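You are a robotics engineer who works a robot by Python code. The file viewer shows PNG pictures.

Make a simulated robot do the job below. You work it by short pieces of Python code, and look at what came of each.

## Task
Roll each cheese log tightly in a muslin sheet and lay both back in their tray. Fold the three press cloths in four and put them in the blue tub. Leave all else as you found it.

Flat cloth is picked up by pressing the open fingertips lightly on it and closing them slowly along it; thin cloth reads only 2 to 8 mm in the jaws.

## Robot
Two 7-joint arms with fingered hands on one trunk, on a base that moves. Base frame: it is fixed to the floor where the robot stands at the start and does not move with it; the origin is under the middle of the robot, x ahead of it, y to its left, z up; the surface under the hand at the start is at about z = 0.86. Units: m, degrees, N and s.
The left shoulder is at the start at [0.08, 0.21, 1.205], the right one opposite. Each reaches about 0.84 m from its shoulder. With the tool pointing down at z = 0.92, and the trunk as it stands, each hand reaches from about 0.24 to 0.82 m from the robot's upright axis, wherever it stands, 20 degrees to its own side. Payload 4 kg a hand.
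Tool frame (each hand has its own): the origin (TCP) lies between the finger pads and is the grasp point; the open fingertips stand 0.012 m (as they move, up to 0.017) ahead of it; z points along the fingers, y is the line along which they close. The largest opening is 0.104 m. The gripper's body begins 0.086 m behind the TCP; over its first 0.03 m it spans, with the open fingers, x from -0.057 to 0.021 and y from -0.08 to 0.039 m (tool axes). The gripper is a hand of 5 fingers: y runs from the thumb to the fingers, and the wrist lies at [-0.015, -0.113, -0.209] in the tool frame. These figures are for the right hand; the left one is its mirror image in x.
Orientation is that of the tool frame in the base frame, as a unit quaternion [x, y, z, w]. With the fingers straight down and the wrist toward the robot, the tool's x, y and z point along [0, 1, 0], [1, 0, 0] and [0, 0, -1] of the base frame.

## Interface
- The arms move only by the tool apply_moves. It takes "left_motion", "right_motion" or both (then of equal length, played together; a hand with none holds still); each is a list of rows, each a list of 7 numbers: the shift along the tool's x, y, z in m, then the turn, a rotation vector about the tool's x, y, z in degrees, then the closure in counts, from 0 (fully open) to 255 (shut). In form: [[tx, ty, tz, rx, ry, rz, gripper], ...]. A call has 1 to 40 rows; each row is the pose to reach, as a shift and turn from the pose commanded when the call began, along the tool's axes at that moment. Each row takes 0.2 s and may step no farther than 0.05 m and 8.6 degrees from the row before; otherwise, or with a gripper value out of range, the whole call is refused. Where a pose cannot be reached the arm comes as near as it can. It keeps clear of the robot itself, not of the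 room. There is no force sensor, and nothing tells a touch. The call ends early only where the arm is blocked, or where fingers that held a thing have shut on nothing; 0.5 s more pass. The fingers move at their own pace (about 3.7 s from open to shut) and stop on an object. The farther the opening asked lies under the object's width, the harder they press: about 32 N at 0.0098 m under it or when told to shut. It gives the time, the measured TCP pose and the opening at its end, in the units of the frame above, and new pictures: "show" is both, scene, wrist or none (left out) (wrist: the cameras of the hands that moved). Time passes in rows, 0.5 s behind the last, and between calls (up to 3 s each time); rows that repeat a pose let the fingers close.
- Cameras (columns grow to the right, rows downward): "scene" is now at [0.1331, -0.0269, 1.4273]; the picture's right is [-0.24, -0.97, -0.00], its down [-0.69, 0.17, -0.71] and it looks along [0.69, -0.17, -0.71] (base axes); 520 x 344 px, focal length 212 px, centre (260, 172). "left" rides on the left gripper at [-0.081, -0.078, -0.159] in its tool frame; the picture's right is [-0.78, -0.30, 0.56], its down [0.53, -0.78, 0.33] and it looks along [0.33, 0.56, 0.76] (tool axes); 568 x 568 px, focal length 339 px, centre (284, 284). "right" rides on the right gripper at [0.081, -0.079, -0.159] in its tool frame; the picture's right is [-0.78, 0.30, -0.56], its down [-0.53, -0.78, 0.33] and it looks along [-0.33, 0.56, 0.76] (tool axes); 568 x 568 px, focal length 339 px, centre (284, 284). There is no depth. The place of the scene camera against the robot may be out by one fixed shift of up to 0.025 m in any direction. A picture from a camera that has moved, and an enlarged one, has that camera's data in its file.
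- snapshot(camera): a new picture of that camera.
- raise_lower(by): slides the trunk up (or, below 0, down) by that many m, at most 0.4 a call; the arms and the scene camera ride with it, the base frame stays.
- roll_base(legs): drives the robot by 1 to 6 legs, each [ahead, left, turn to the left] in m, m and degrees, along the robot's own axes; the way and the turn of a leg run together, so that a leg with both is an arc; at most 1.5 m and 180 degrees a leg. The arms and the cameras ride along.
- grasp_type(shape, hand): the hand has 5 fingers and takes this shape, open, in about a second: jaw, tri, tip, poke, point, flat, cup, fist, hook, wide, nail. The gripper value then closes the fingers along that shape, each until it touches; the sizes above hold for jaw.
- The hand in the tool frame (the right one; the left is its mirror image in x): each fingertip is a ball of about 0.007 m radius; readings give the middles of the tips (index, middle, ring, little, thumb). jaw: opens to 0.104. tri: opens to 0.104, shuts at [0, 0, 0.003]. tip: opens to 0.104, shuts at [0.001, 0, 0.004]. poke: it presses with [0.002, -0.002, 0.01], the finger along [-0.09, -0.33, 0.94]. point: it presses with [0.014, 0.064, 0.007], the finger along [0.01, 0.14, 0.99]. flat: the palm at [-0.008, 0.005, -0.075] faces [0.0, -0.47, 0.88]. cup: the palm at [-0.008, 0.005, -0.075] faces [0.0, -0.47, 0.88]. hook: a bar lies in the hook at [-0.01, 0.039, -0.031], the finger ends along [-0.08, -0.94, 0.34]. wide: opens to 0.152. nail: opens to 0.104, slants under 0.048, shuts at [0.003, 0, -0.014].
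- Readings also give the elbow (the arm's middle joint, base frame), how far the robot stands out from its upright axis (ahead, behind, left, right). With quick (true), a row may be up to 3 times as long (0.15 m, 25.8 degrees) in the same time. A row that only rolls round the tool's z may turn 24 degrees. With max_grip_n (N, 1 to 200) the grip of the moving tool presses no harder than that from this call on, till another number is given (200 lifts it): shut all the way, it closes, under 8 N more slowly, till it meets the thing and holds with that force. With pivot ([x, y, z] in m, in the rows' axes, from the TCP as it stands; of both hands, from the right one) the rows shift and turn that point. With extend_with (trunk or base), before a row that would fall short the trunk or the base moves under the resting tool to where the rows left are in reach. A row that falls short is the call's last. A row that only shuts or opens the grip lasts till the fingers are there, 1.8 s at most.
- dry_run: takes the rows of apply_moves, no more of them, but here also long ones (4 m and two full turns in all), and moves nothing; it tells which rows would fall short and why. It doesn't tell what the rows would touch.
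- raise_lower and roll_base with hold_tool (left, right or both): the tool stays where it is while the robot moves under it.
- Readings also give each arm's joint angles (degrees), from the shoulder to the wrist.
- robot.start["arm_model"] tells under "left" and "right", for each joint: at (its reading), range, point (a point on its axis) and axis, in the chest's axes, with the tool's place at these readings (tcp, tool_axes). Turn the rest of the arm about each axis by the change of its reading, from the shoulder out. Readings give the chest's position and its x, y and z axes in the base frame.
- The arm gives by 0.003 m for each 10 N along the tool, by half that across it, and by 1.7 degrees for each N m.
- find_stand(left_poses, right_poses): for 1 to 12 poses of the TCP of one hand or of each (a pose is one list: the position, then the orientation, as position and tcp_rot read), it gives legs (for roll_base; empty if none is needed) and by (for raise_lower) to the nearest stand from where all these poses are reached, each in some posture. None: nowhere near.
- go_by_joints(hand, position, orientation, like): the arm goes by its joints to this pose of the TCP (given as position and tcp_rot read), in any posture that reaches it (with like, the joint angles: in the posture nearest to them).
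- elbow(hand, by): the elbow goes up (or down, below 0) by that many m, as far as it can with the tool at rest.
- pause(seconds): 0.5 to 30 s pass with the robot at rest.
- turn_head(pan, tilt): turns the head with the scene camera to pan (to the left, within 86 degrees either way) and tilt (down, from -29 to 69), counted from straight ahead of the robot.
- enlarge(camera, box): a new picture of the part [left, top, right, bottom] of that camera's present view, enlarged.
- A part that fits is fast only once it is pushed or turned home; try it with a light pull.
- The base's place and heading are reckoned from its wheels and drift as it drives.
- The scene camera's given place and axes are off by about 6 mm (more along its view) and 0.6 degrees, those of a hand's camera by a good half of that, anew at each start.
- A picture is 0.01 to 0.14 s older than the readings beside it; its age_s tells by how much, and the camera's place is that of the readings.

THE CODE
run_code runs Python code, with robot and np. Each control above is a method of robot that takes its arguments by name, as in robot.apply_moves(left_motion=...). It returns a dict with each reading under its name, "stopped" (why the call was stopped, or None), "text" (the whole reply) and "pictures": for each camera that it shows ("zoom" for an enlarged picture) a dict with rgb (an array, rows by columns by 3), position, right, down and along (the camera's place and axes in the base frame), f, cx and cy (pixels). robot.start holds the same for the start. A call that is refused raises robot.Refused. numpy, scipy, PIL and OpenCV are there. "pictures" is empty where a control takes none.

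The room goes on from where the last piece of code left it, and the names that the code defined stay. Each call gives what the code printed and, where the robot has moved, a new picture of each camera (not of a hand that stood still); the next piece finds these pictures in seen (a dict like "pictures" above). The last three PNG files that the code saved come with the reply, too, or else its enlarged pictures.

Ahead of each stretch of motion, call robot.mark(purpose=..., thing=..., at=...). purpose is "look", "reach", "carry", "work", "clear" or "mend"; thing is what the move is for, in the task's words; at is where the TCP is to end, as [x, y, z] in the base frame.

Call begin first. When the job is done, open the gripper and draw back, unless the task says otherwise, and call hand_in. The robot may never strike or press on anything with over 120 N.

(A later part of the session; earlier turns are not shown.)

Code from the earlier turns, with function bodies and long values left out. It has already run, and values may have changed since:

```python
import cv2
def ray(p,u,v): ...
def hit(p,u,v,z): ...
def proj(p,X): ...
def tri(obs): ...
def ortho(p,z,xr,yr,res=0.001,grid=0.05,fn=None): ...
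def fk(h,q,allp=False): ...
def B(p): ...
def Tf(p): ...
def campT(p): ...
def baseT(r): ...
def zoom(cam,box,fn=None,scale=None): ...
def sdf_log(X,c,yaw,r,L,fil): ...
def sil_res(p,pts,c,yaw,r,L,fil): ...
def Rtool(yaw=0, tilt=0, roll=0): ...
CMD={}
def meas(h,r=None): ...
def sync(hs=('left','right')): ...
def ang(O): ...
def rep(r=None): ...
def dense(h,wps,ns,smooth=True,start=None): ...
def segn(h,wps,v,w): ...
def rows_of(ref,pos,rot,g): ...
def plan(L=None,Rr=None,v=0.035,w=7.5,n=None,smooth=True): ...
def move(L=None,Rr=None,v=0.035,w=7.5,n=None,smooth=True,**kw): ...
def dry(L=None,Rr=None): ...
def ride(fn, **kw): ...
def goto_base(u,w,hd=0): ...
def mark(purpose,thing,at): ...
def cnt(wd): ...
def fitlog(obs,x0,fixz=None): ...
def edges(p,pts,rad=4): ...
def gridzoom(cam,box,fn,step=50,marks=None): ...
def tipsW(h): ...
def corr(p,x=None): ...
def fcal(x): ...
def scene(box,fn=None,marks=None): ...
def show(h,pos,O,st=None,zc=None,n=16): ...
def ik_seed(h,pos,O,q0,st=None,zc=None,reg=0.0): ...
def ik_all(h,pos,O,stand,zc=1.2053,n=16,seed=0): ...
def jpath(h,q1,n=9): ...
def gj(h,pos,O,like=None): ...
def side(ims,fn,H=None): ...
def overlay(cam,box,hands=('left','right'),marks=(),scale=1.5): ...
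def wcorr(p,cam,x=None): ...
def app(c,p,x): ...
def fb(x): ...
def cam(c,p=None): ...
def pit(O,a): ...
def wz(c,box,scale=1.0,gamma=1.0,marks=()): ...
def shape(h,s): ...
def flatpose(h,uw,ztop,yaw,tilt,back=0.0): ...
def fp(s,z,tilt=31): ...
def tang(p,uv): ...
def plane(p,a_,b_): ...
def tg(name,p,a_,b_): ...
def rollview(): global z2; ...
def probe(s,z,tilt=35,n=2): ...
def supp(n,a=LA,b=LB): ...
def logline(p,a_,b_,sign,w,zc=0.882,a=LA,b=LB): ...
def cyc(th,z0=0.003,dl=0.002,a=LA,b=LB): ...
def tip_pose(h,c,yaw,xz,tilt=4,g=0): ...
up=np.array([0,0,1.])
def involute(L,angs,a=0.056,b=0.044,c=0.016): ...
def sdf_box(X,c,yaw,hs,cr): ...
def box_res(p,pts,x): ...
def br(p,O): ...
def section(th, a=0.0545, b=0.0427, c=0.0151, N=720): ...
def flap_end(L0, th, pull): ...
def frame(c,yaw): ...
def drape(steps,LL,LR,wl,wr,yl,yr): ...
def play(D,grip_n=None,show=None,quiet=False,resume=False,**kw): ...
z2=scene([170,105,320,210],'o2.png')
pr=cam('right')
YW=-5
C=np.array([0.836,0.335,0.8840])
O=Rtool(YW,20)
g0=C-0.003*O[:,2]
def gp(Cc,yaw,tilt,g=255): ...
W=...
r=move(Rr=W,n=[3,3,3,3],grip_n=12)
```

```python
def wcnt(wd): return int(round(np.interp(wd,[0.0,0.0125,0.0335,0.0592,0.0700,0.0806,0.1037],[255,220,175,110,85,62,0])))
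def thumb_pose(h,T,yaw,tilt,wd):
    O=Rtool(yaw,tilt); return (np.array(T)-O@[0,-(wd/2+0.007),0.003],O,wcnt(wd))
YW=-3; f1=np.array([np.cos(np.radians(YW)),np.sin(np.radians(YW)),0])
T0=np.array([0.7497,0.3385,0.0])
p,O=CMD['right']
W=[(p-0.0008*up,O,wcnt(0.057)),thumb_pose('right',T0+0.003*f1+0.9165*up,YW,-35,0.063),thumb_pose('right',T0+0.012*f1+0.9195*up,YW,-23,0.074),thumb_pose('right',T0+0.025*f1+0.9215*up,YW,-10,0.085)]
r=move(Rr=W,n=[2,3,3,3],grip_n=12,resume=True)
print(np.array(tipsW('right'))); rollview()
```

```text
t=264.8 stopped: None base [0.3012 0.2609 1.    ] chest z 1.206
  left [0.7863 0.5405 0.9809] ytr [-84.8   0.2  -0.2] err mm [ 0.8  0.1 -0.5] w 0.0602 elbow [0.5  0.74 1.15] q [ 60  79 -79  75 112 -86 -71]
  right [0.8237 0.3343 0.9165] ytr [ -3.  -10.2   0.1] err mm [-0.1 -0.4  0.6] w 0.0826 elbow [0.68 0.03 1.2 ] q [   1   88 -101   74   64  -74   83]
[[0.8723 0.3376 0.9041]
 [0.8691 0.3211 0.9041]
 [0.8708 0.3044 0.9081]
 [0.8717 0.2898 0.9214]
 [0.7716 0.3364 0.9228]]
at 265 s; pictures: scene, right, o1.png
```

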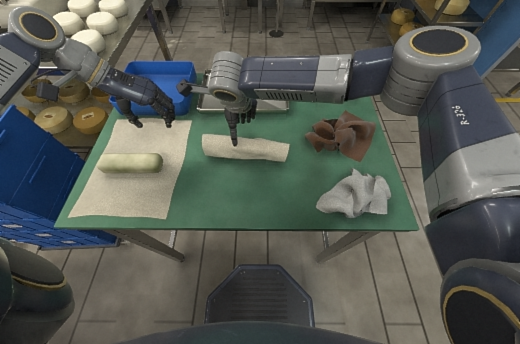

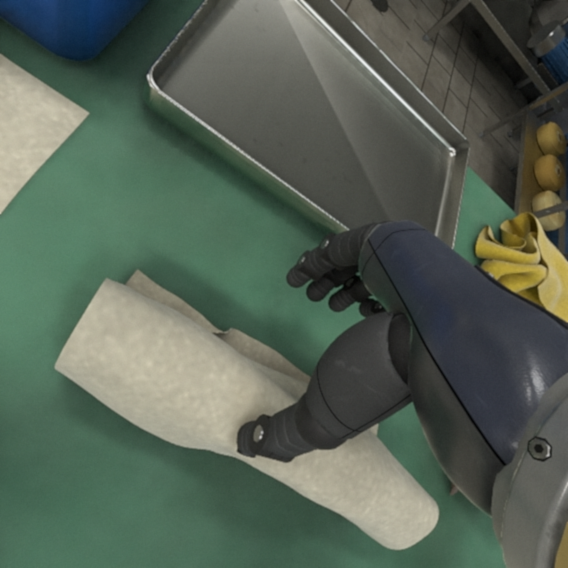

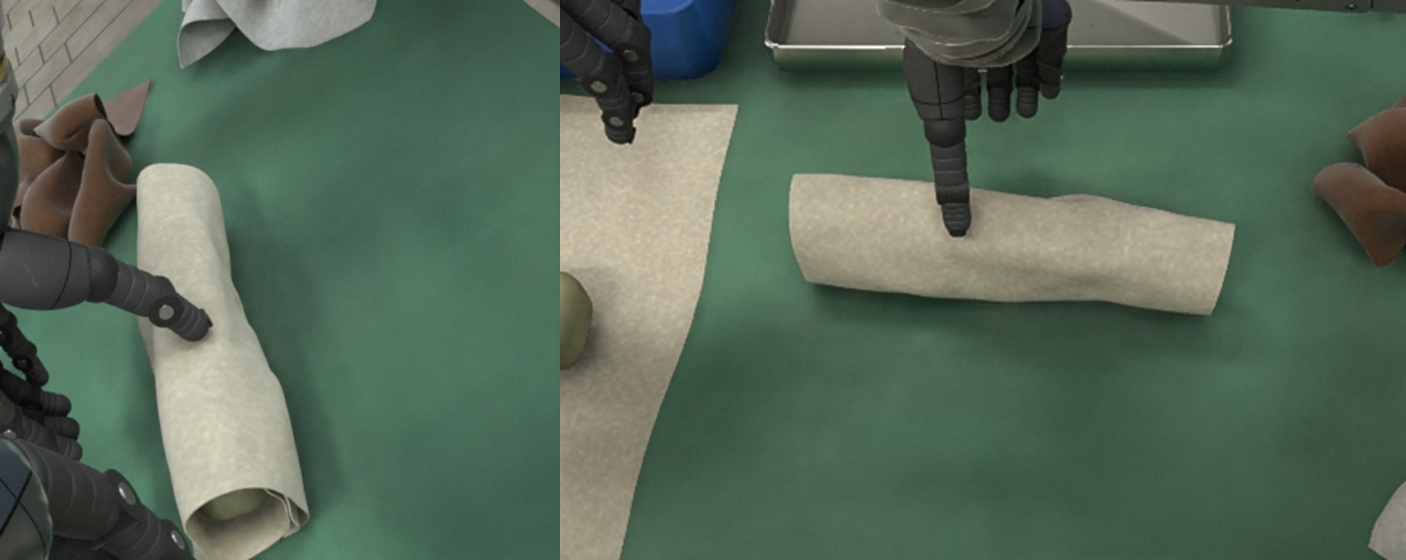

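```python
k=688/560; kw=dict(zc=0.889,a=0.046,b=0.056)
uf,yf=logline(z2,((820-560)*k,175*k),((1040-560)*k,197*k),1,0.333,**kw); print(uf,yf,logline(z2,((850-560)*k,287*k),((1100-560)*k,301*k),-1,0.333,**kw))
pr=cam('right'); print('tail',hit(pr,137,270,0.862),hit(pr,232,329,0.865),hit(pr,305,373,0.862))
YW=-4; c0,f1,f2=frame((uf,0.333),YW)
cy=[cyc(t,z0=-0.001,dl=d,a=0.046,b=0.056)[0] for t,d in [(0,0.002),(15,0.003),(30,0.003),(50,0.003),(70,0.002),(90,0.0015)]]
pts=[(-0.030,0.066),(-0.047,0.05),(-0.043,0.028)]+cy
W=[thumb_pose('right',c0+x*f1+z*up,YW,t,0.088) for (x,z),t in zip(pts,[-6,-2,2,3,3,3,3,3,3])]
mark('work','roll the cheese log in the muslin sheet',W[-1][0])
r=move(Rr=W,n=[2,2,2,2,2,2,3,3,3],grip_n=12,resume=True)
print(np.array(tipsW('right'))); rollview()
```

```text
0.7832 -6.2 (np.float64(0.782), np.float64(-2.9))
tail [0.8359 0.4228 0.862 ] [0.8305 0.351  0.865 ] [0.8277 0.2825 0.862 ]
t=269.5 stopped: None base [0.3012 0.2609 1.    ] chest z 1.206
  left [0.7862 0.5405 0.9812] ytr [-84.8   0.2  -0.2] err mm [ 0.7  0.  -0.2] w 0.0602 elbow [0.5  0.74 1.15] q [ 60  79 -79  75 112 -86 -71]
  right [0.8772 0.326  0.9181] ytr [-4.   2.9 -0.1] err mm [-0.1 -0.4 -0.1] w 0.0850 elbow [0.68 0.04 1.2 ] q [   0   89 -106   72   52  -70   90]
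[[0.9289 0.3285 0.9166]
 [0.9261 0.3116 0.9159]
 [0.9252 0.2944 0.9209]
 [0.9229 0.2801 0.9364]
 [0.8267 0.3295 0.9123]]
at 269 s; pictures: scene, right, o1.png
```

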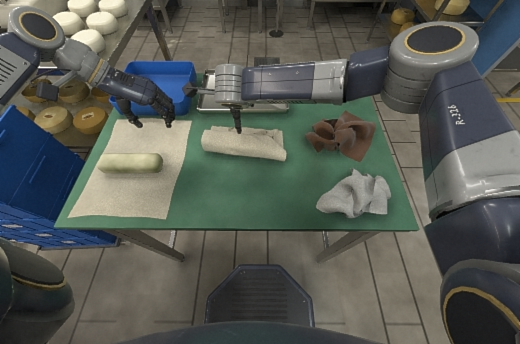

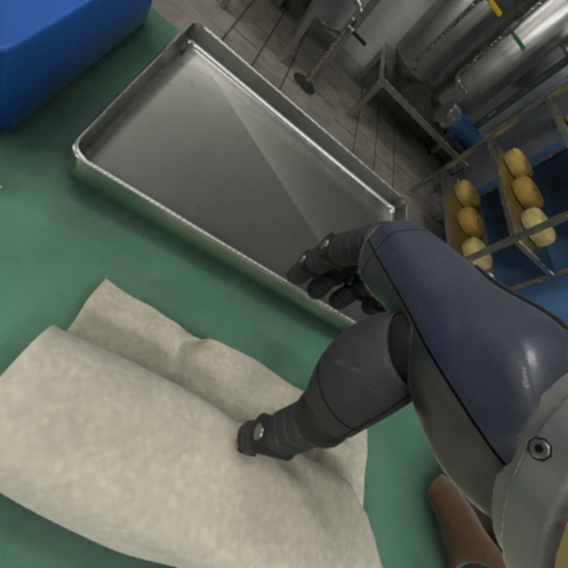

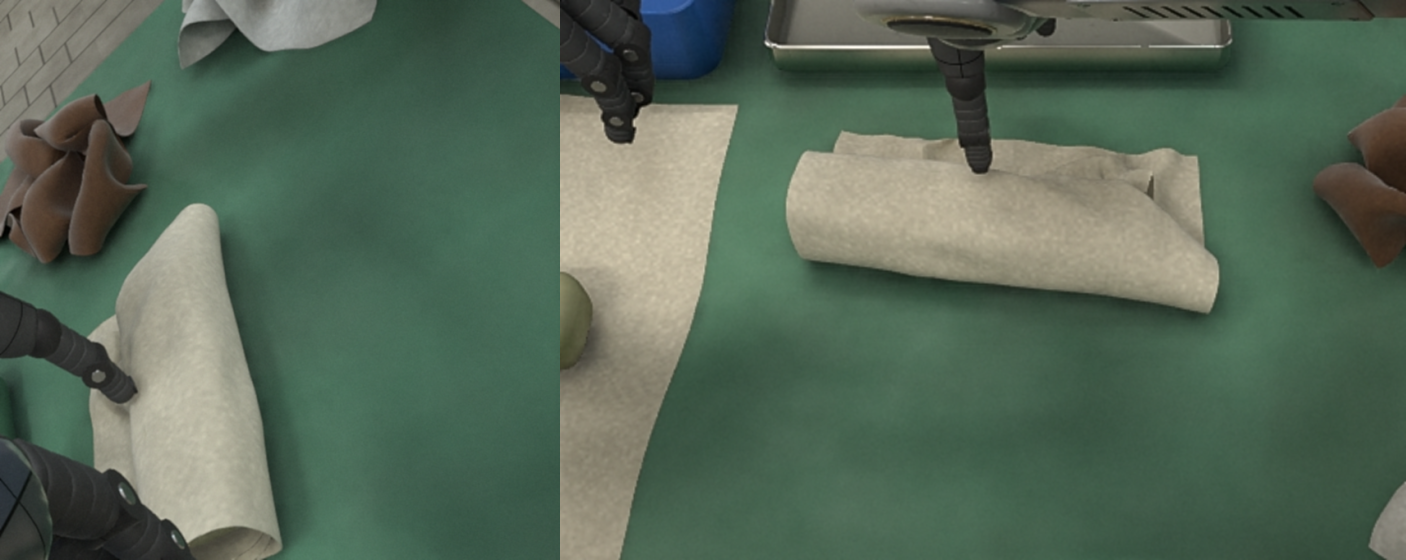

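```python
k=688/560; kw=dict(zc=0.8835,a=0.056,b=0.044)
un,yn=logline(z2,((850-560)*k,266*k),((1050-560)*k,291*k),-1,0.333,**kw); uf,yf=logline(z2,((820-560)*k,153*k),((960-560)*k,169*k),1,0.333,**kw); print(un,yn,uf,yf)
print('ends',hit(z2,(787-560)*k,210*k,0.9),hit(z2,(1150-560)*k,195*k,0.9),hit(z2,(1218-560)*k,262*k,0.885),'tail',hit(z2,(842-560)*k,132*k,0.862),hit(z2,(1197-560)*k,157*k,0.862))
```

```text
0.7962 -7.6 0.8027 -7.3
ends [0.7965 0.4383 0.9   ] [0.811 0.23  0.9  ] [0.7749 0.1906 0.885 ] tail [0.8899 0.4259 0.862 ] [0.8729 0.197  0.862 ]
at 269 s; pictures: none, as the robot has not moved
```

```python
YW=-7; C=np.array([0.801,0.334,0.8840]); O=Rtool(YW,20); g0=C-0.003*O[:,2]
mark('mend','grip the half-rolled cheese log again',C)
r=move(Rr=[([0.86,0.328,0.932],Rtool(-5,5),45),([0.80,0.334,0.93],Rtool(YW,10),50),([0.792,0.335,0.905],Rtool(YW,16),62),(g0+0.004*O[:,1],O,75),(g0,O,150),(g0,O,255)],n=[2,3,2,3,5,1],grip_n=12,resume=True)
print(r['right_fingertips'])
def turn_grip(C,y0,y1,du,tmax=61,lift=0.0015):
    return [gp((C[0]+du*t/tmax,C[1],C[2]+0.01215*np.sin(np.radians(t))+0.00625*(np.cos(np.radians(t))-1)+lift*t/tmax),y0+(y1-y0)*t/tmax,20-t) for t in np.linspace(0,tmax,5)[1:]]
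W=turn_grip(C,-7,-2,-0.025)
mark('work','roll the cheese log in the muslin sheet',W[-1][0])
r=move(Rr=W,n=[3,3,3,3],grip_n=12)
print(np.array(tipsW('right')))
```

```text
t=273.7 stopped: None base [0.3012 0.2609 1.    ] chest z 1.204
  left [0.7863 0.5404 0.9811] ytr [-84.8   0.2  -0.2] err mm [ 0.8 -0.1 -0.3] w 0.0602 elbow [0.5  0.74 1.15] q [ 60  80 -79  75 112 -86 -71]
  right [0.8003 0.3335 0.8866] ytr [-7.  20.   0.1] err mm [ 0.4 -0.6 -0.2] w 0.0542 elbow [0.68 0.08 1.18] q [  -8   84 -118   88   31  -87  122]
[[0.0058, 0.0362, 0.0047], [-0.0113, 0.0362, 0.0041], [-0.0268, 0.0351, -0.0004], [-0.0429, 0.0323, -0.0117], [0.0006, -0.0343, 0.004]]
t=276.6 stopped: None base [0.3012 0.2609 0.9   ] chest z 1.206
  left [0.7863 0.5405 0.981 ] ytr [-84.8   0.2  -0.2] err mm [ 0.8  0.1 -0.4] w 0.0602 elbow [0.5  0.74 1.15] q [ 60  79 -79  75 112 -86 -71]
  right [0.7779 0.3339 0.8957] ytr [ -1.9 -41.1   0. ] err mm [-0.  -0.1  0.5] w 0.0530 elbow [0.68 0.05 1.16] q [ -4  82 -92  52  88 -85  59]
[[0.8023 0.3389 0.8684]
 [0.8021 0.3218 0.8688]
 [0.803  0.3051 0.8727]
 [0.8076 0.29   0.8841]
 [0.7506 0.3359 0.9153]]
at 277 s; pictures: scene, right
```

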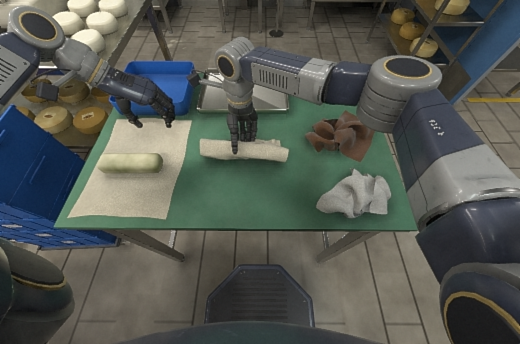

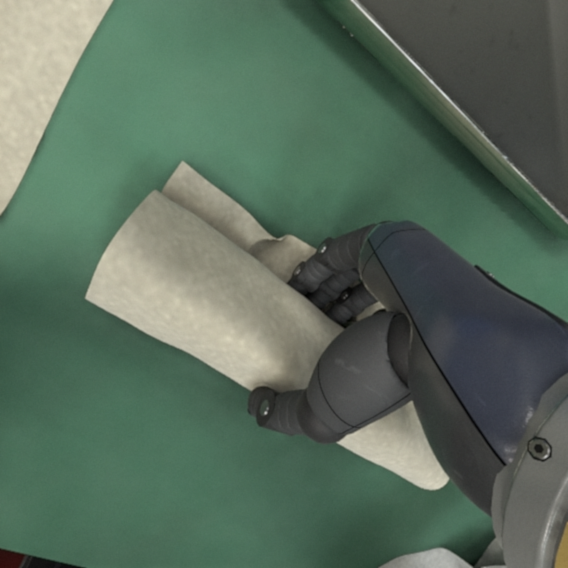

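```python
def carry_through(h,YW):
    T0=tipsW(h)[4].copy(); z0=T0[2]-0.9153; T0[2]=0; f1=np.array([np.cos(np.radians(YW)),np.sin(np.radians(YW)),0]); p,O=CMD[h]
    W=[(p-0.0005*up,O,wcnt(0.057))]+[thumb_pose(h,T0+x*f1+(z+z0)*up,YW,t,wd) for x,z,t,wd in [(0.005,0.9160,-33,0.063),(0.016,0.9190,-22,0.073),(0.030,0.9205,-10,0.082),(0.047,0.9210,-3,0.085),(0.064,0.9205,0,0.085),(0.084,0.9165,2,0.085),(0.100,0.9095,3,0.085)]]
    return W
W=carry_through('right',-2)
r=move(Rr=W,n=[2,3,3,3,3,3,3,3],grip_n=12,resume=True)
print(np.array(tipsW('right'))); rollview()
```

```text
t=281.6 stopped: None base [0.3012 0.2609 0.9   ] chest z 1.206
  left [0.7863 0.5404 0.9811] ytr [-84.8   0.2  -0.2] err mm [ 0.8 -0.1 -0.3] w 0.0602 elbow [0.5  0.74 1.15] q [ 60  79 -79  75 112 -86 -71]
  right [0.8997 0.3307 0.9148] ytr [-1.7  2.8 -0.1] err mm [-0.1  0.  -0.3] w 0.0831 elbow [0.68 0.04 1.2 ] q [  -1   89 -107   66   54  -65   85]
[[0.949  0.3346 0.913 ]
 [0.9469 0.3184 0.9134]
 [0.948  0.3006 0.9169]
 [0.9458 0.2872 0.9315]
 [0.8507 0.3319 0.9097]]
at 282 s; pictures: scene, right, o1.png
```

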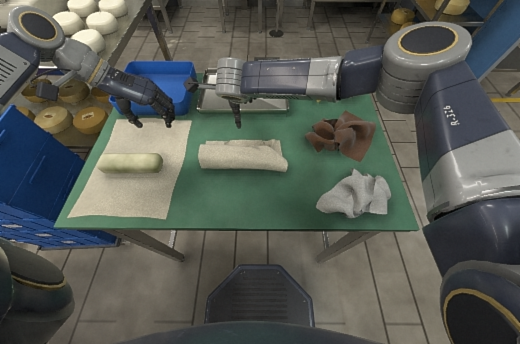

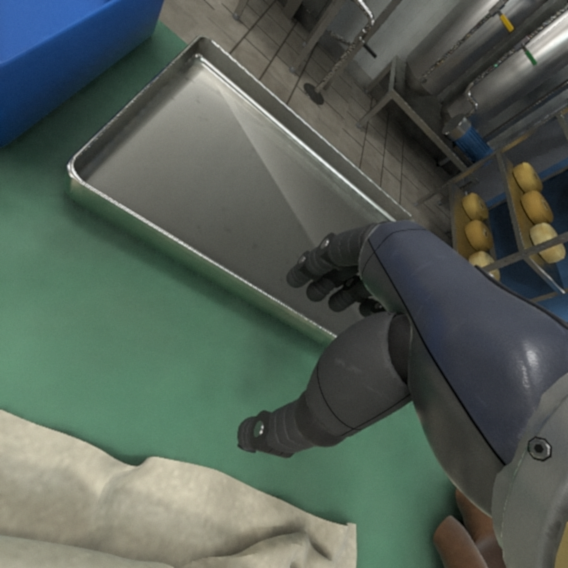

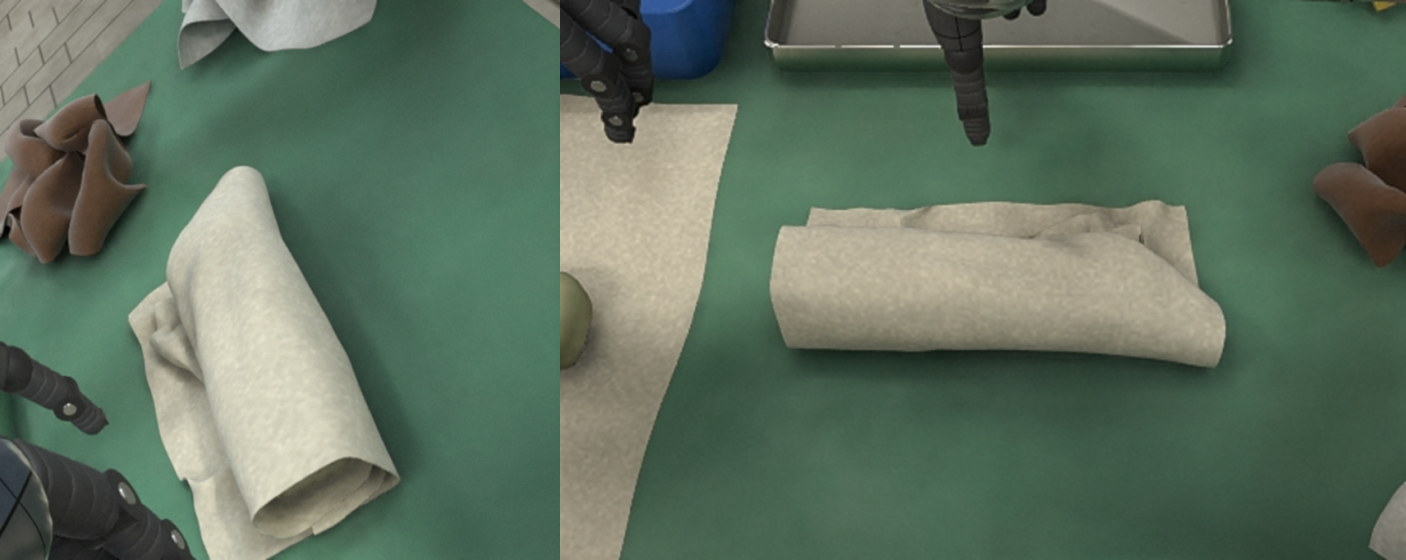

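```python
k=688/560; kw=dict(zc=0.8835,a=0.056,b=0.044)
un,yn=logline(z2,((820-560)*k,349*k),((1060-560)*k,352*k),-1,0.333,**kw); uf,yf=logline(z2,((790-560)*k,227*k),((1000-560)*k,237*k),1,0.333,**kw); print(un,yn,uf,yf)
C1=(uf-0.002,0.331); YW=(yn+yf)/2
def hard(ths,extra):
    return [cyc(t,z0=-0.0115,dl=0.0025,a=0.055,b=0.043)[0]+[e,0] for t,e in zip(ths,extra)]
cy=hard([0,10,20,35,50,65],[0.002,0.005,0.008,0.010,0.011,0.011]); print(np.array(cy))
W=[([0.83,0.335,0.945],Rtool(YW,3),20),([0.68,0.342,0.945],Rtool(YW,3),0),tip_pose('right',C1,YW,(-0.056,0.04),3),tip_pose('right',C1,YW,(-0.046,0.0105),0.5)]+[tip_pose('right',C1,YW,p_,t) for p_,t in zip(cy,[0.5,1,2,3,3,3])]
mark('mend','roll the cheese log on with the fingertips',W[-1][0])
r=move(Rr=W,n=[3,5,3,3,3,3,3,3,3,3])
print(r['right_fingertips']); rollview()
```

```text
0.7485 0.1 0.7553 -2.4
[[-0.03    0.01  ]
 [-0.0246  0.0178]
 [-0.0178  0.0255]
 [-0.0077  0.0364]
 [ 0.0042  0.0459]
 [ 0.0172  0.0532]]
t=288.3 stopped: None base [0.3012 0.2609 0.9   ] chest z 1.204
  left [0.7862 0.5404 0.9814] ytr [-84.8   0.2  -0.2] err mm [ 0.6 -0.1  0. ] w 0.0602 elbow [0.5  0.74 1.15] q [ 60  80 -79  75 112 -86 -71]
  right [0.7099 0.3421 0.9151] ytr [-1.3  3.  -0.3] err mm [-0.7 -0.8  0. ] w 0.0964 elbow [0.68 0.06 1.22] q [  -5   91 -109  100   50  -86  116]
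[[0.0061, 0.0588, 0.0033], [-0.0106, 0.0594, 0.0037], [-0.0268, 0.0601, -0.0003], [-0.0429, 0.0565, -0.0178], [-0.0003, -0.0589, 0.0017]]
at 288 s; pictures: scene, right, o1.png
```

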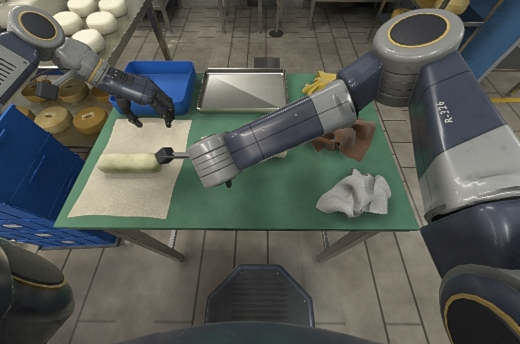

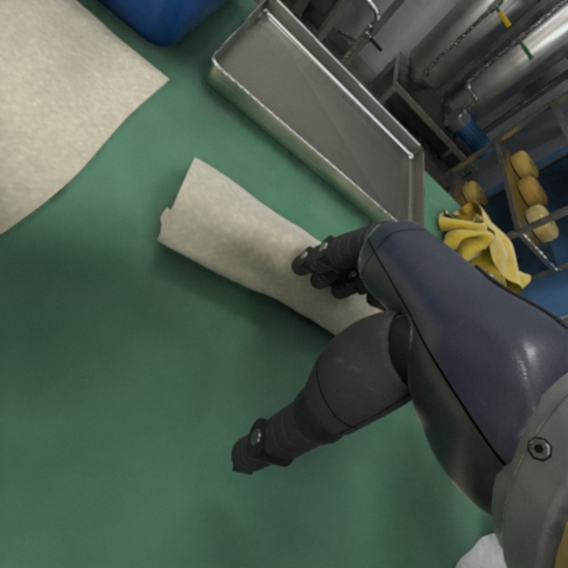

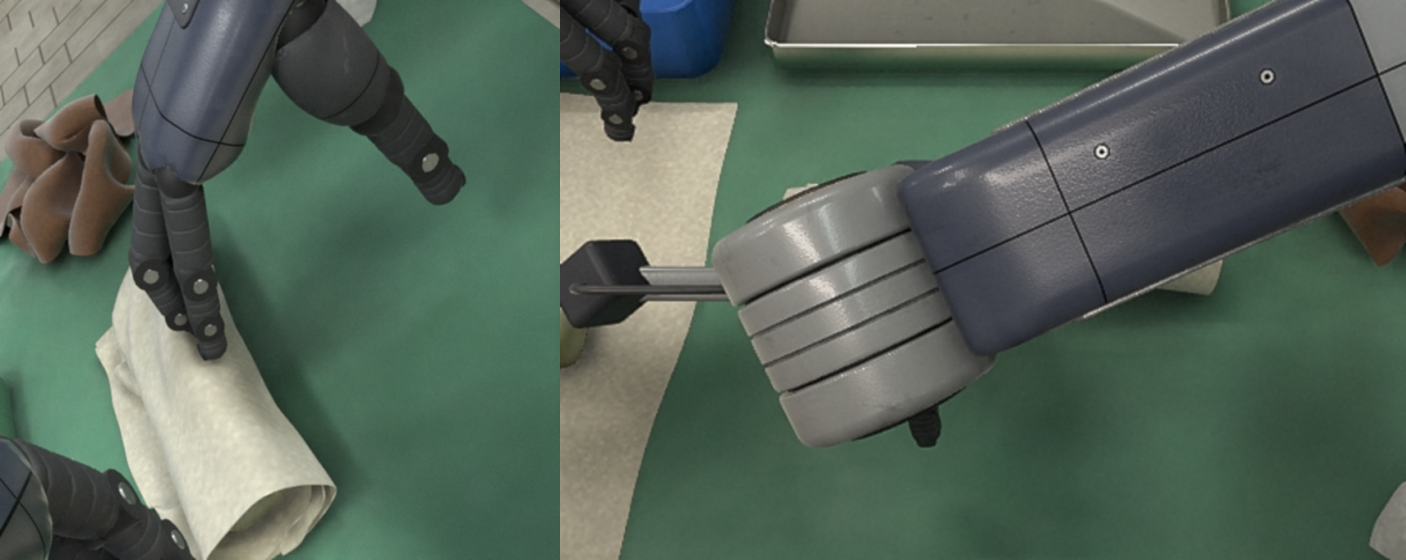

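```python
import inspect
rep()
r=robot.snapshot(camera='left'); seen['left']=r['pictures']['left']
r=robot.snapshot(camera='right'); seen['right']=r['pictures']['right']
r=robot.snapshot(camera='scene'); seen['scene']=r['pictures']['scene']
from PIL import Image
Image.fromarray(seen['left']['rgb']).resize((1136,1136),Image.LANCZOS).save('l.png')
Image.fromarray(seen['right']['rgb']).resize((1136,1136),Image.LANCZOS).save('r.png')
Image.fromarray(seen['scene']['rgb']).resize((1040,688),Image.LANCZOS).save('s.png')
```

```text
t=288.3 stopped: None base [0.3012 0.2609 0.9   ] chest z 1.204
  left [0.7862 0.5404 0.9814] ytr [-84.8   0.2  -0.2] err mm [ 0.6 -0.1  0. ] w 0.0602 elbow [0.5  0.74 1.15] q [ 60  80 -79  75 112 -86 -71]
  right [0.7099 0.3421 0.9151] ytr [-1.3  3.  -0.3] err mm [-0.7 -0.8  0. ] w 0.0964 elbow [0.68 0.06 1.22] q [  -5   91 -109  100   50  -86  116]
at 291 s; pictures: l.png, r.png, s.png
```

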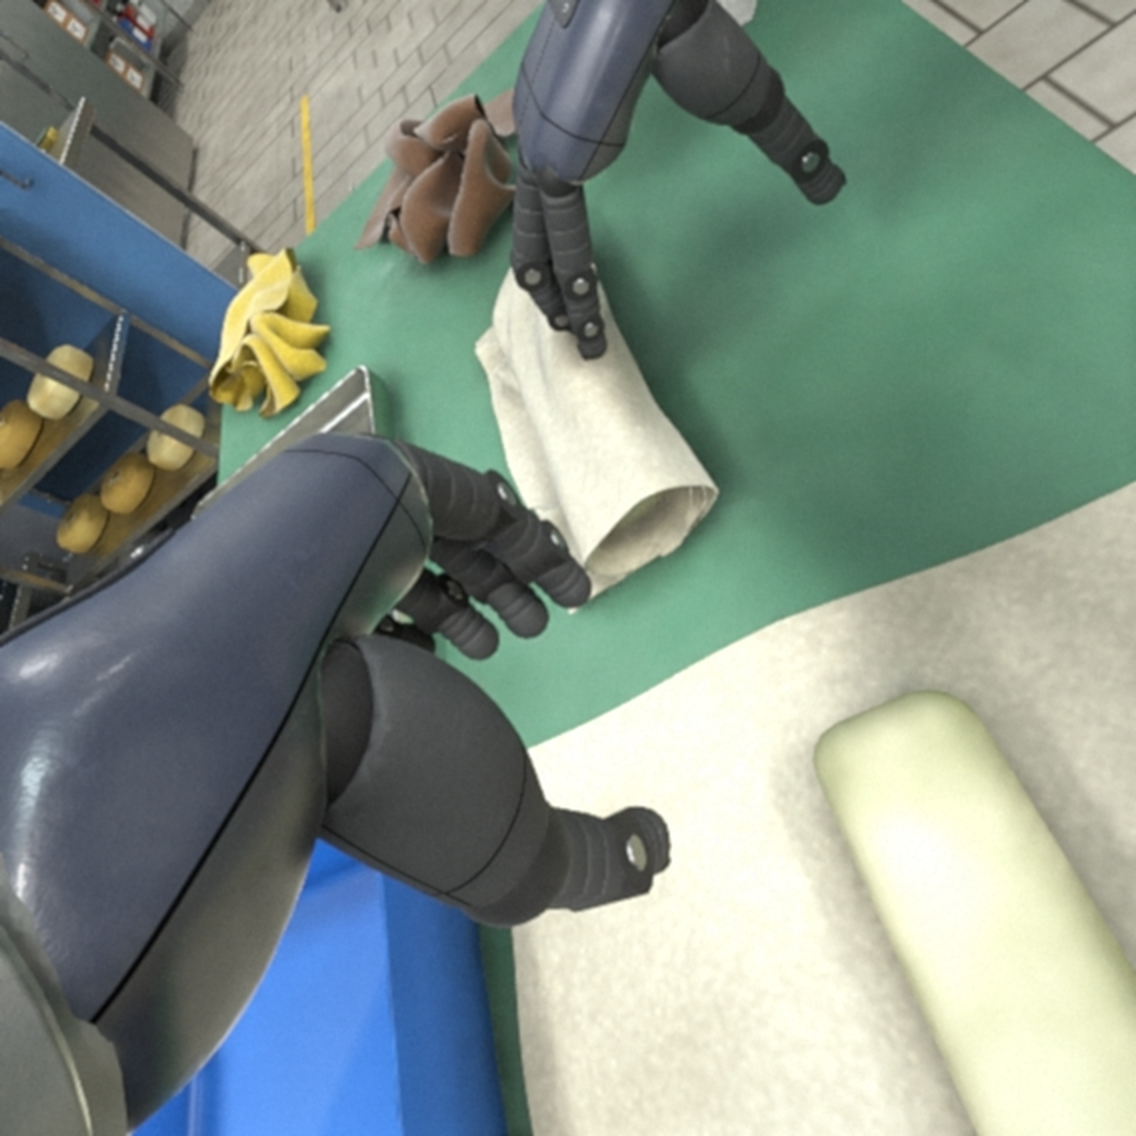

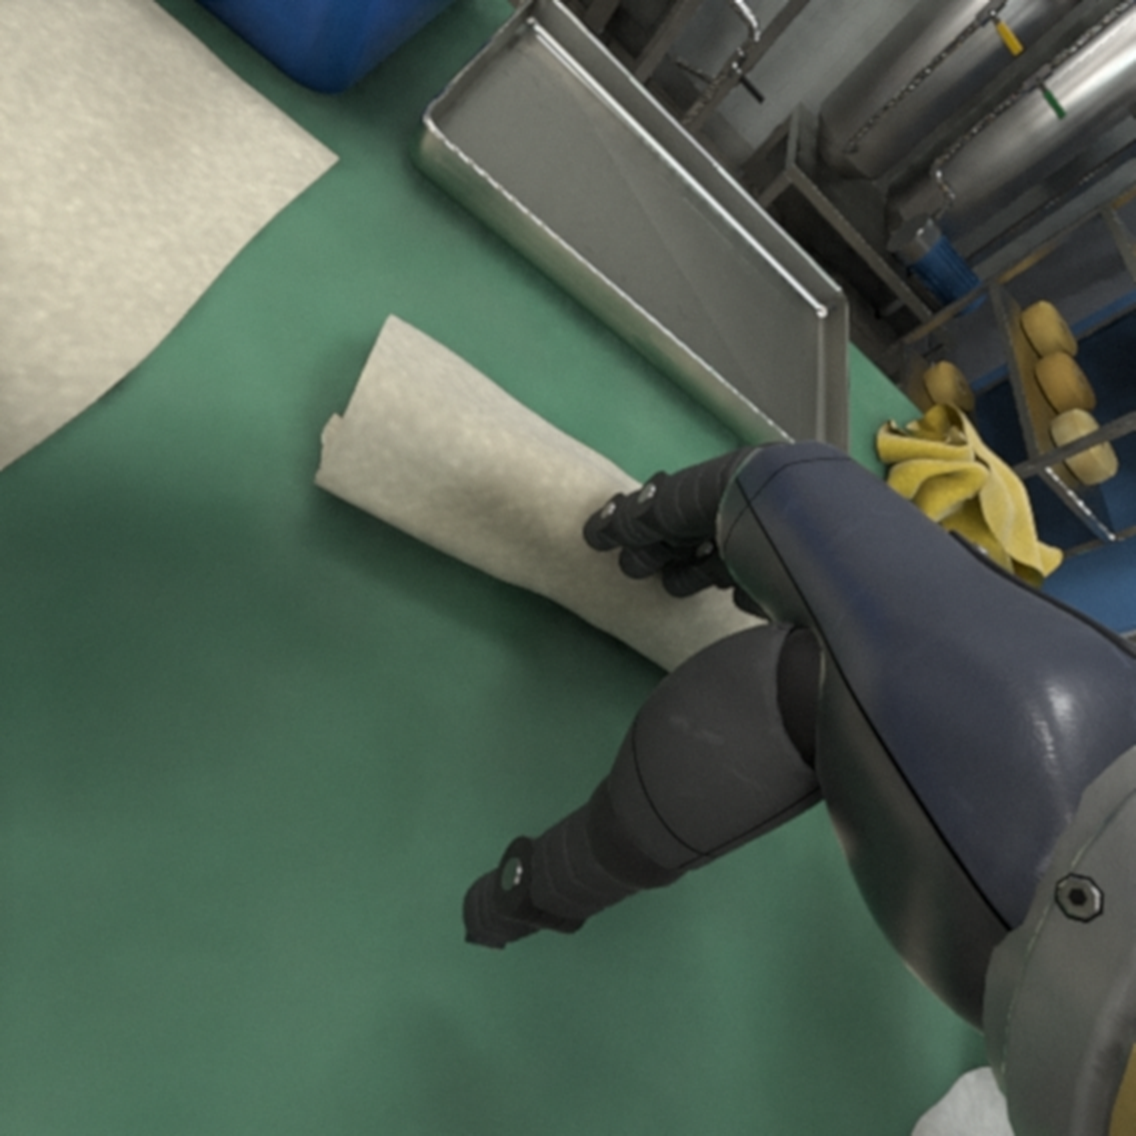

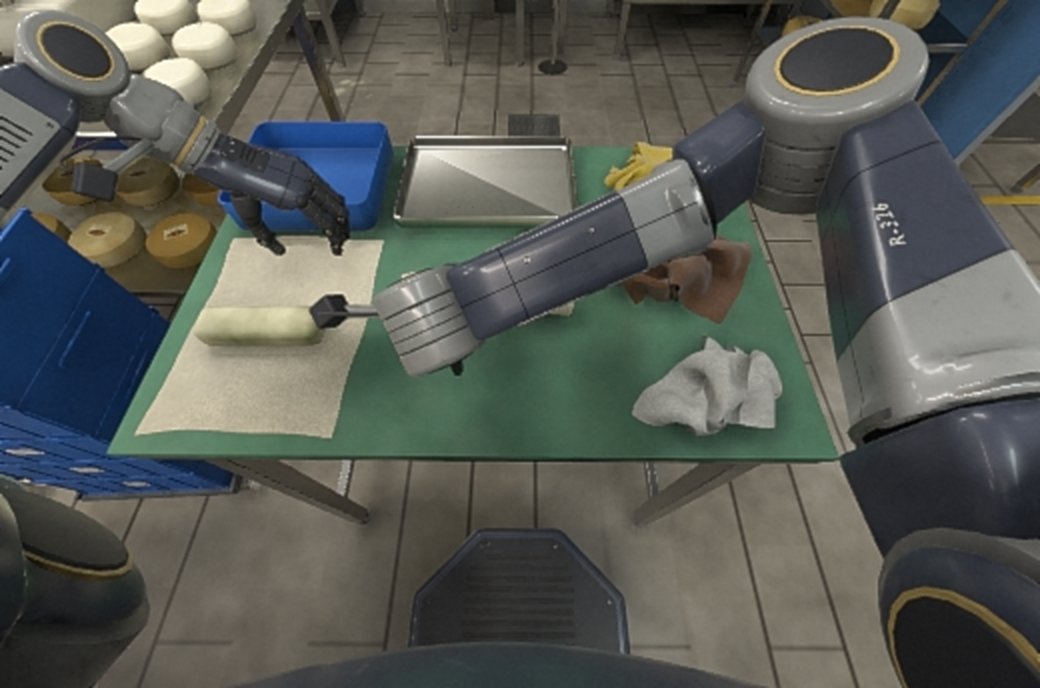

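```python
a=wz('left',[210,100,390,320],scale=1.8)
Image.fromarray(a['rgb']).save('a.png'); print(a['rgb'].shape)
b=wz('right',[140,130,400,360],scale=1.8)
Image.fromarray(b['rgb']).save('b.png'); print(b['rgb'].shape)
print(tipsW('right'))
```

```text
(1022, 1022, 3)
(1022, 1022, 3)
[array([0.7689, 0.3469, 0.9148]), array([0.7692, 0.3301, 0.9145]), array([0.7693, 0.314 , 0.9186]), array([0.7645, 0.2981, 0.936 ]), array([0.6512, 0.3431, 0.9104])]
at 293 s; pictures: a.png, b.png
```

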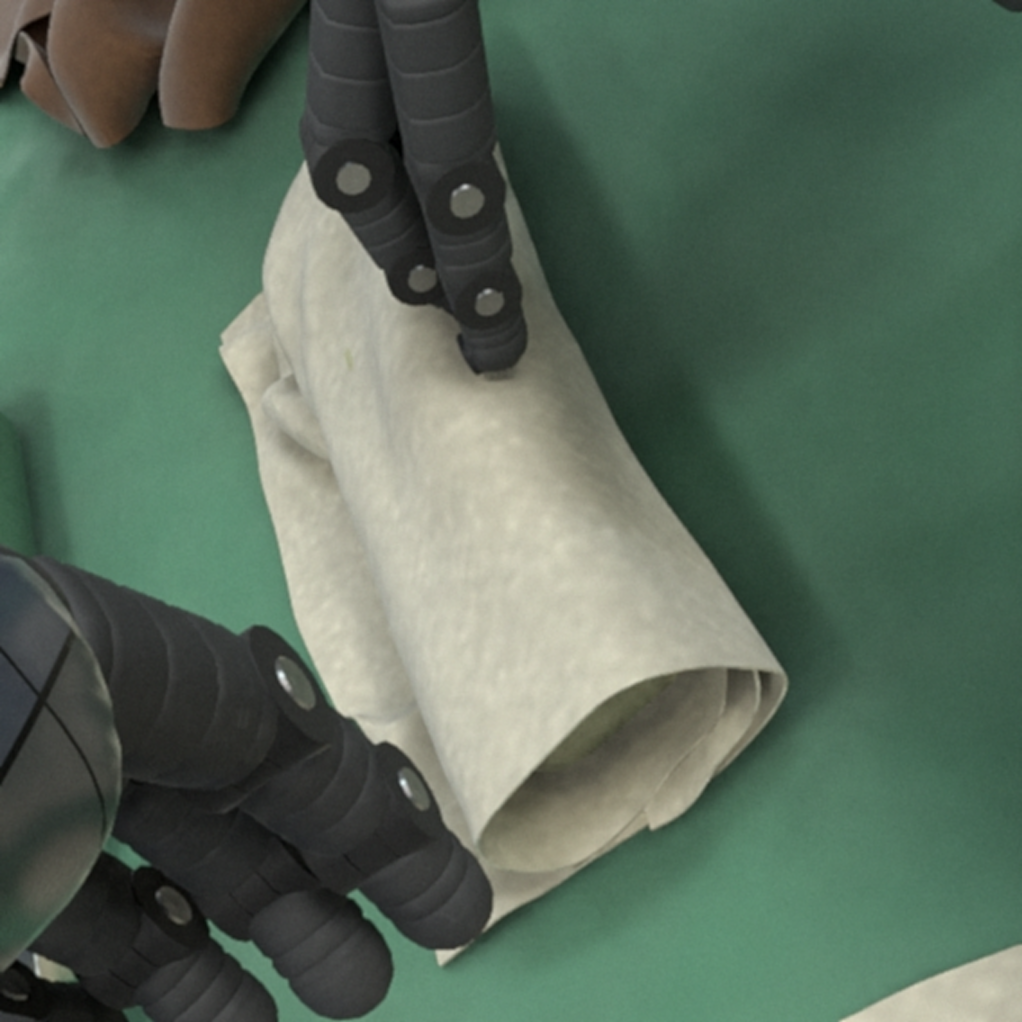

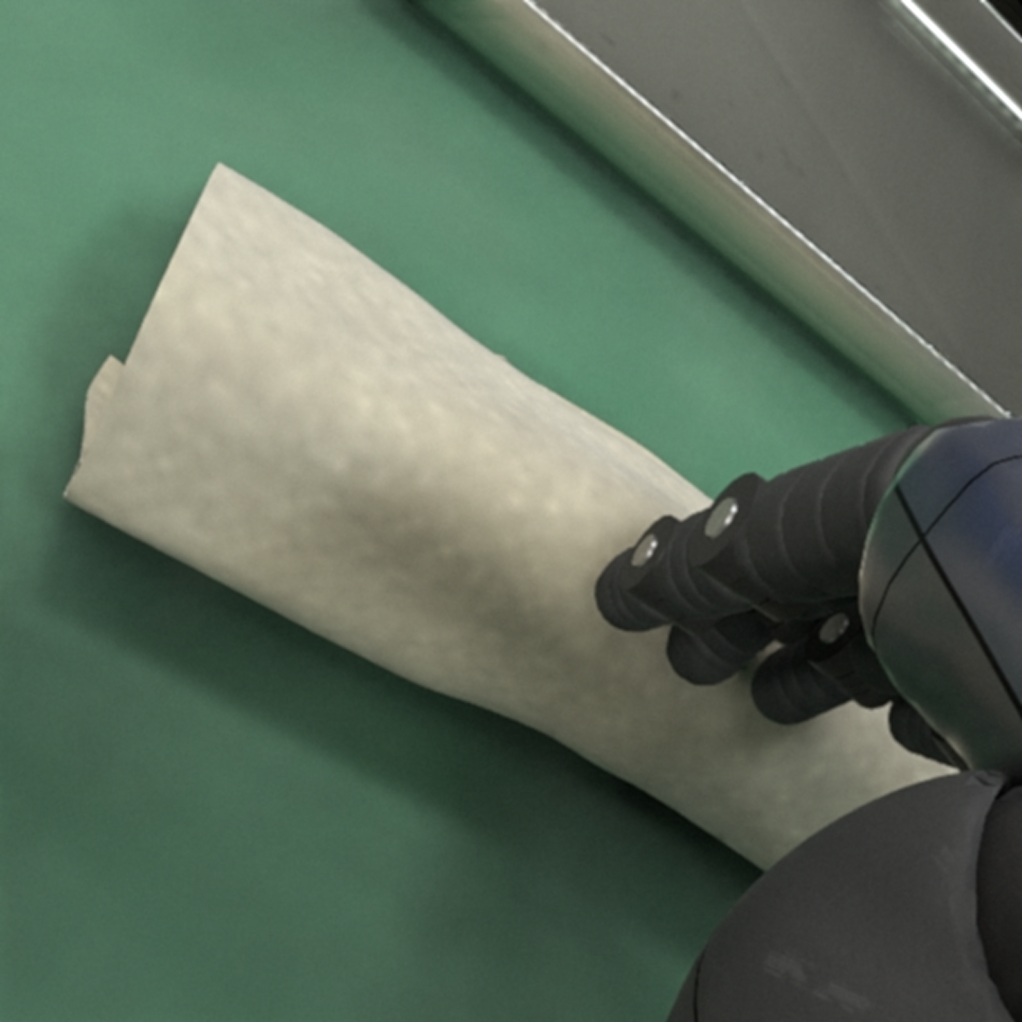

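```python
print('near tip',tri([(a,787,680),(b,64,495)]))
print('stub',tri([(a,652,828),(b,110,355)]))
print('top far',tri([(a,480,845),(b,219,163)]))
for uv in [(440,965),(220,345),(260,440),(295,610),(335,700),(560,880),(652,828),(690,808)]:
    print(uv,hit(a,*uv,0.863).round(4))
# overlay hypothetical log cross-sections
def sect(cu,th,zc,a_=0.0529,b_=0.0411,r=0.0143,n=10):
    P=[]
    for k,(sx,sz) in enumerate([(1,1),(-1,1),(-1,-1),(1,-1)]):
        for t in np.linspace(0,np.pi/2,n)+k*np.pi/2:
            P.append([sx*(a_/2-r)+r*np.cos(t),sz*(b_/2-r)+r*np.sin(t)])
    P=np.array(P); t=np.radians(th)
    return np.stack([cu+P[:,0]*np.cos(t)+P[:,1]*np.sin(t), zc-P[:,0]*np.sin(t)+P[:,1]*np.cos(t)],1)
im=a['rgb'].copy()
for w_,col in ((0.415,(255,0,0)),(0.331,(0,0,255)),(0.247,(255,0,255))):
    S=sect(0.788,0,0.8845); X=np.stack([S[:,0],np.full(len(S),w_),S[:,1]],1)
    cv2.polylines(im,[proj(a,X).astype(np.int32)],True,col,1,cv2.LINE_AA)
Image.fromarray(im).save('a.png')
im=b['rgb'].copy()
for w_,col in ((0.415,(255,0,0)),(0.331,(0,0,255)),(0.247,(255,0,255))):
    S=sect(0.788,0,0.8845); X=np.stack([S[:,0],np.full(len(S),w_),S[:,1]],1)
    cv2.polylines(im,[proj(b,X).astype(np.int32)],True,col,1,cv2.LINE_AA)
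Image.fromarray(im).save('b.png')
```

```text
near tip (array([0.7503, 0.431 , 0.8743]), [array([-2.1, -0.6]), array([-2.6,  1.2])])
stub (array([0.7904, 0.4383, 0.8613]), [array([-1.9, -0.7]), array([-2.2,  1. ])])
top far (array([0.816 , 0.441 , 0.8918]), [array([-3.4, -1.4]), array([-3.9,  1.6])])
(440, 965) [0.8457 0.4449 0.863 ]
(220, 345) [0.8658 0.218  0.863 ]
(260, 440) [0.8598 0.2646 0.863 ]
(295, 610) [0.8612 0.3286 0.863 ]
(335, 700) [0.8559 0.3627 0.863 ]
(560, 880) [0.8127 0.4402 0.863 ]
(652, 828) [0.7895 0.4397 0.863 ]
(690, 808) [0.7804 0.4398 0.863 ]
at 293 s; pictures: a.png, b.png
```

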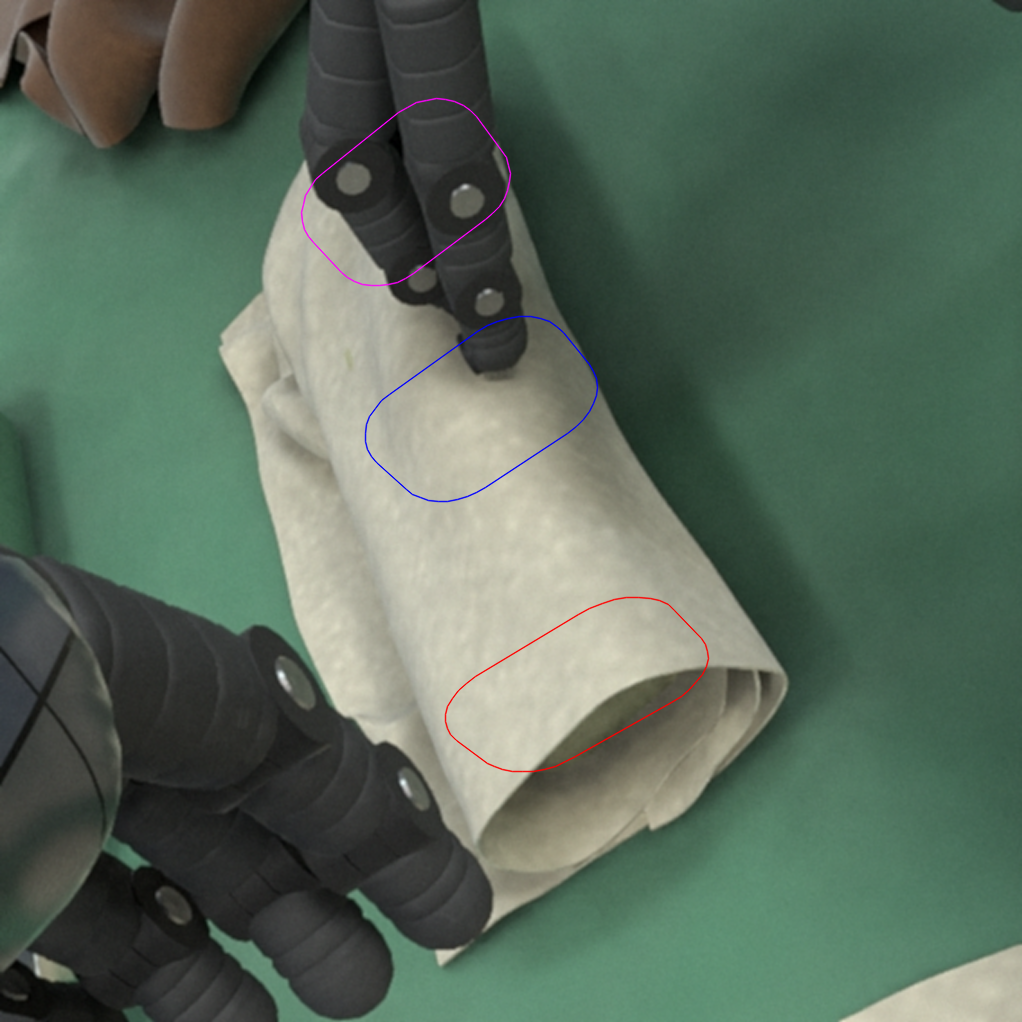

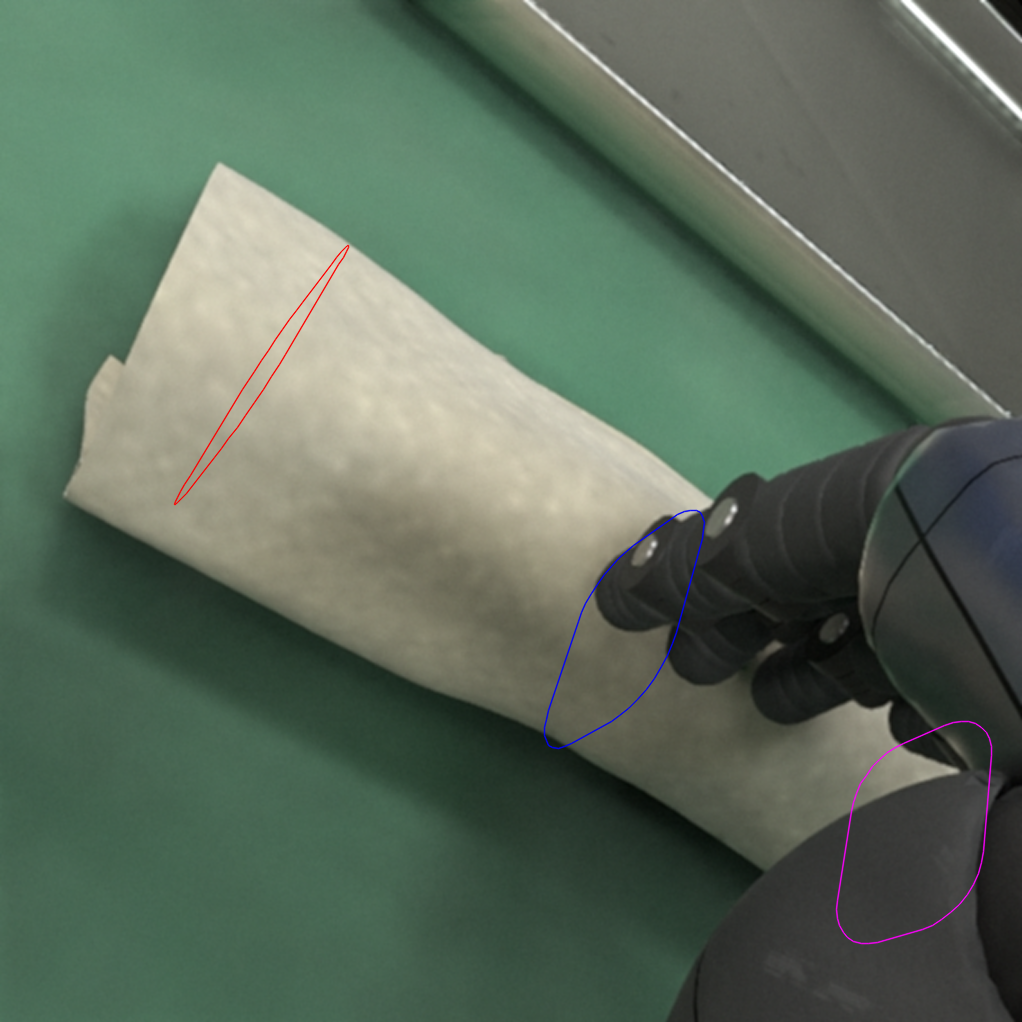

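```python
for s_ in (1,-1):
    print('b near',logline(b,(550,737),(765,872),s_,0.33,zc=0.8835),'a near',logline(a,(555,305),(630,450),s_,0.33,zc=0.8835), 'a near2',logline(a,(500,150),(555,305),s_,0.33,zc=0.8835),'b far',logline(b,(520,372),(712,497),s_,0.33,zc=0.8835))
print(hit(a,347,357,0.900))
ortho(a,0.885,(0.70,0.92),(0.16,0.50),res=0.0004,grid=0.02,fn='a.png')
ortho(b,0.885,(0.70,0.92),(0.16,0.50),res=0.0004,grid=0.02,fn='b.png')
for t in (20,-41,-50):
    p,O,_=gp((0.79 if t>0 else 0.82,0.285,0.884 if t>0 else 0.892),0,t); show('right',p,O)
```

```text
b near (np.float64(0.7217), np.float64(0.9)) a near (np.float64(0.7334), np.float64(3.7)) a near2 (np.float64(0.7339), np.float64(-1.7)) b far (np.float64(0.7943), np.float64(6.2))
b near (np.float64(0.7911), np.float64(0.9)) a near (np.float64(0.7897), np.float64(3.7)) a near2 (np.float64(0.7922), np.float64(-1.7)) b far (np.float64(0.8759), np.float64(6.2))
[0.8101 0.305  0.9   ]
right [0.789  0.285  0.8868] 16
    [ 16.  57. -99. 100.  -1. -88.  91.] [ 0.62 -0.03  1.04]
    [ 11.  26. -68. 100. -25. -81.  60.] [0.5  0.01 0.93]
    [  2.  20. -55. 100. -30. -78.  54.] [0.47 0.03 0.92]
    [  83.  -27. -110.  100.  -48.  -55.   25.] [0.35 0.18 0.93]
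right [0.822  0.285  0.8943] 15
    [ -2.  74. -73.  43.  70. -93.  44.] [0.67 0.05 1.12]
    [ -3.  72. -66.  43.  63. -95.  43.] [0.67 0.05 1.1 ]
    [  -7.   67.  -49.   43.   47. -100.   39.] [0.65 0.07 1.07]
    [ -10.   64.  -38.   43.   37. -103.   36.] [0.64 0.09 1.06]
right [0.8223 0.285  0.8939] 15
    [ -9.  77. -72.  25.  75. -96.  34.] [0.67 0.09 1.13]
    [-10.  75. -64.  25.  68. -98.  34.] [0.67 0.09 1.12]
    [ -13.   90. -135.   25.  -41.   84. -150.] [0.68 0.11 1.22]
    [ -14.   71.  -35.   25.   39. -103.   30.] [0.65 0.12 1.09]
at 293 s; pictures: a.png, b.png
```

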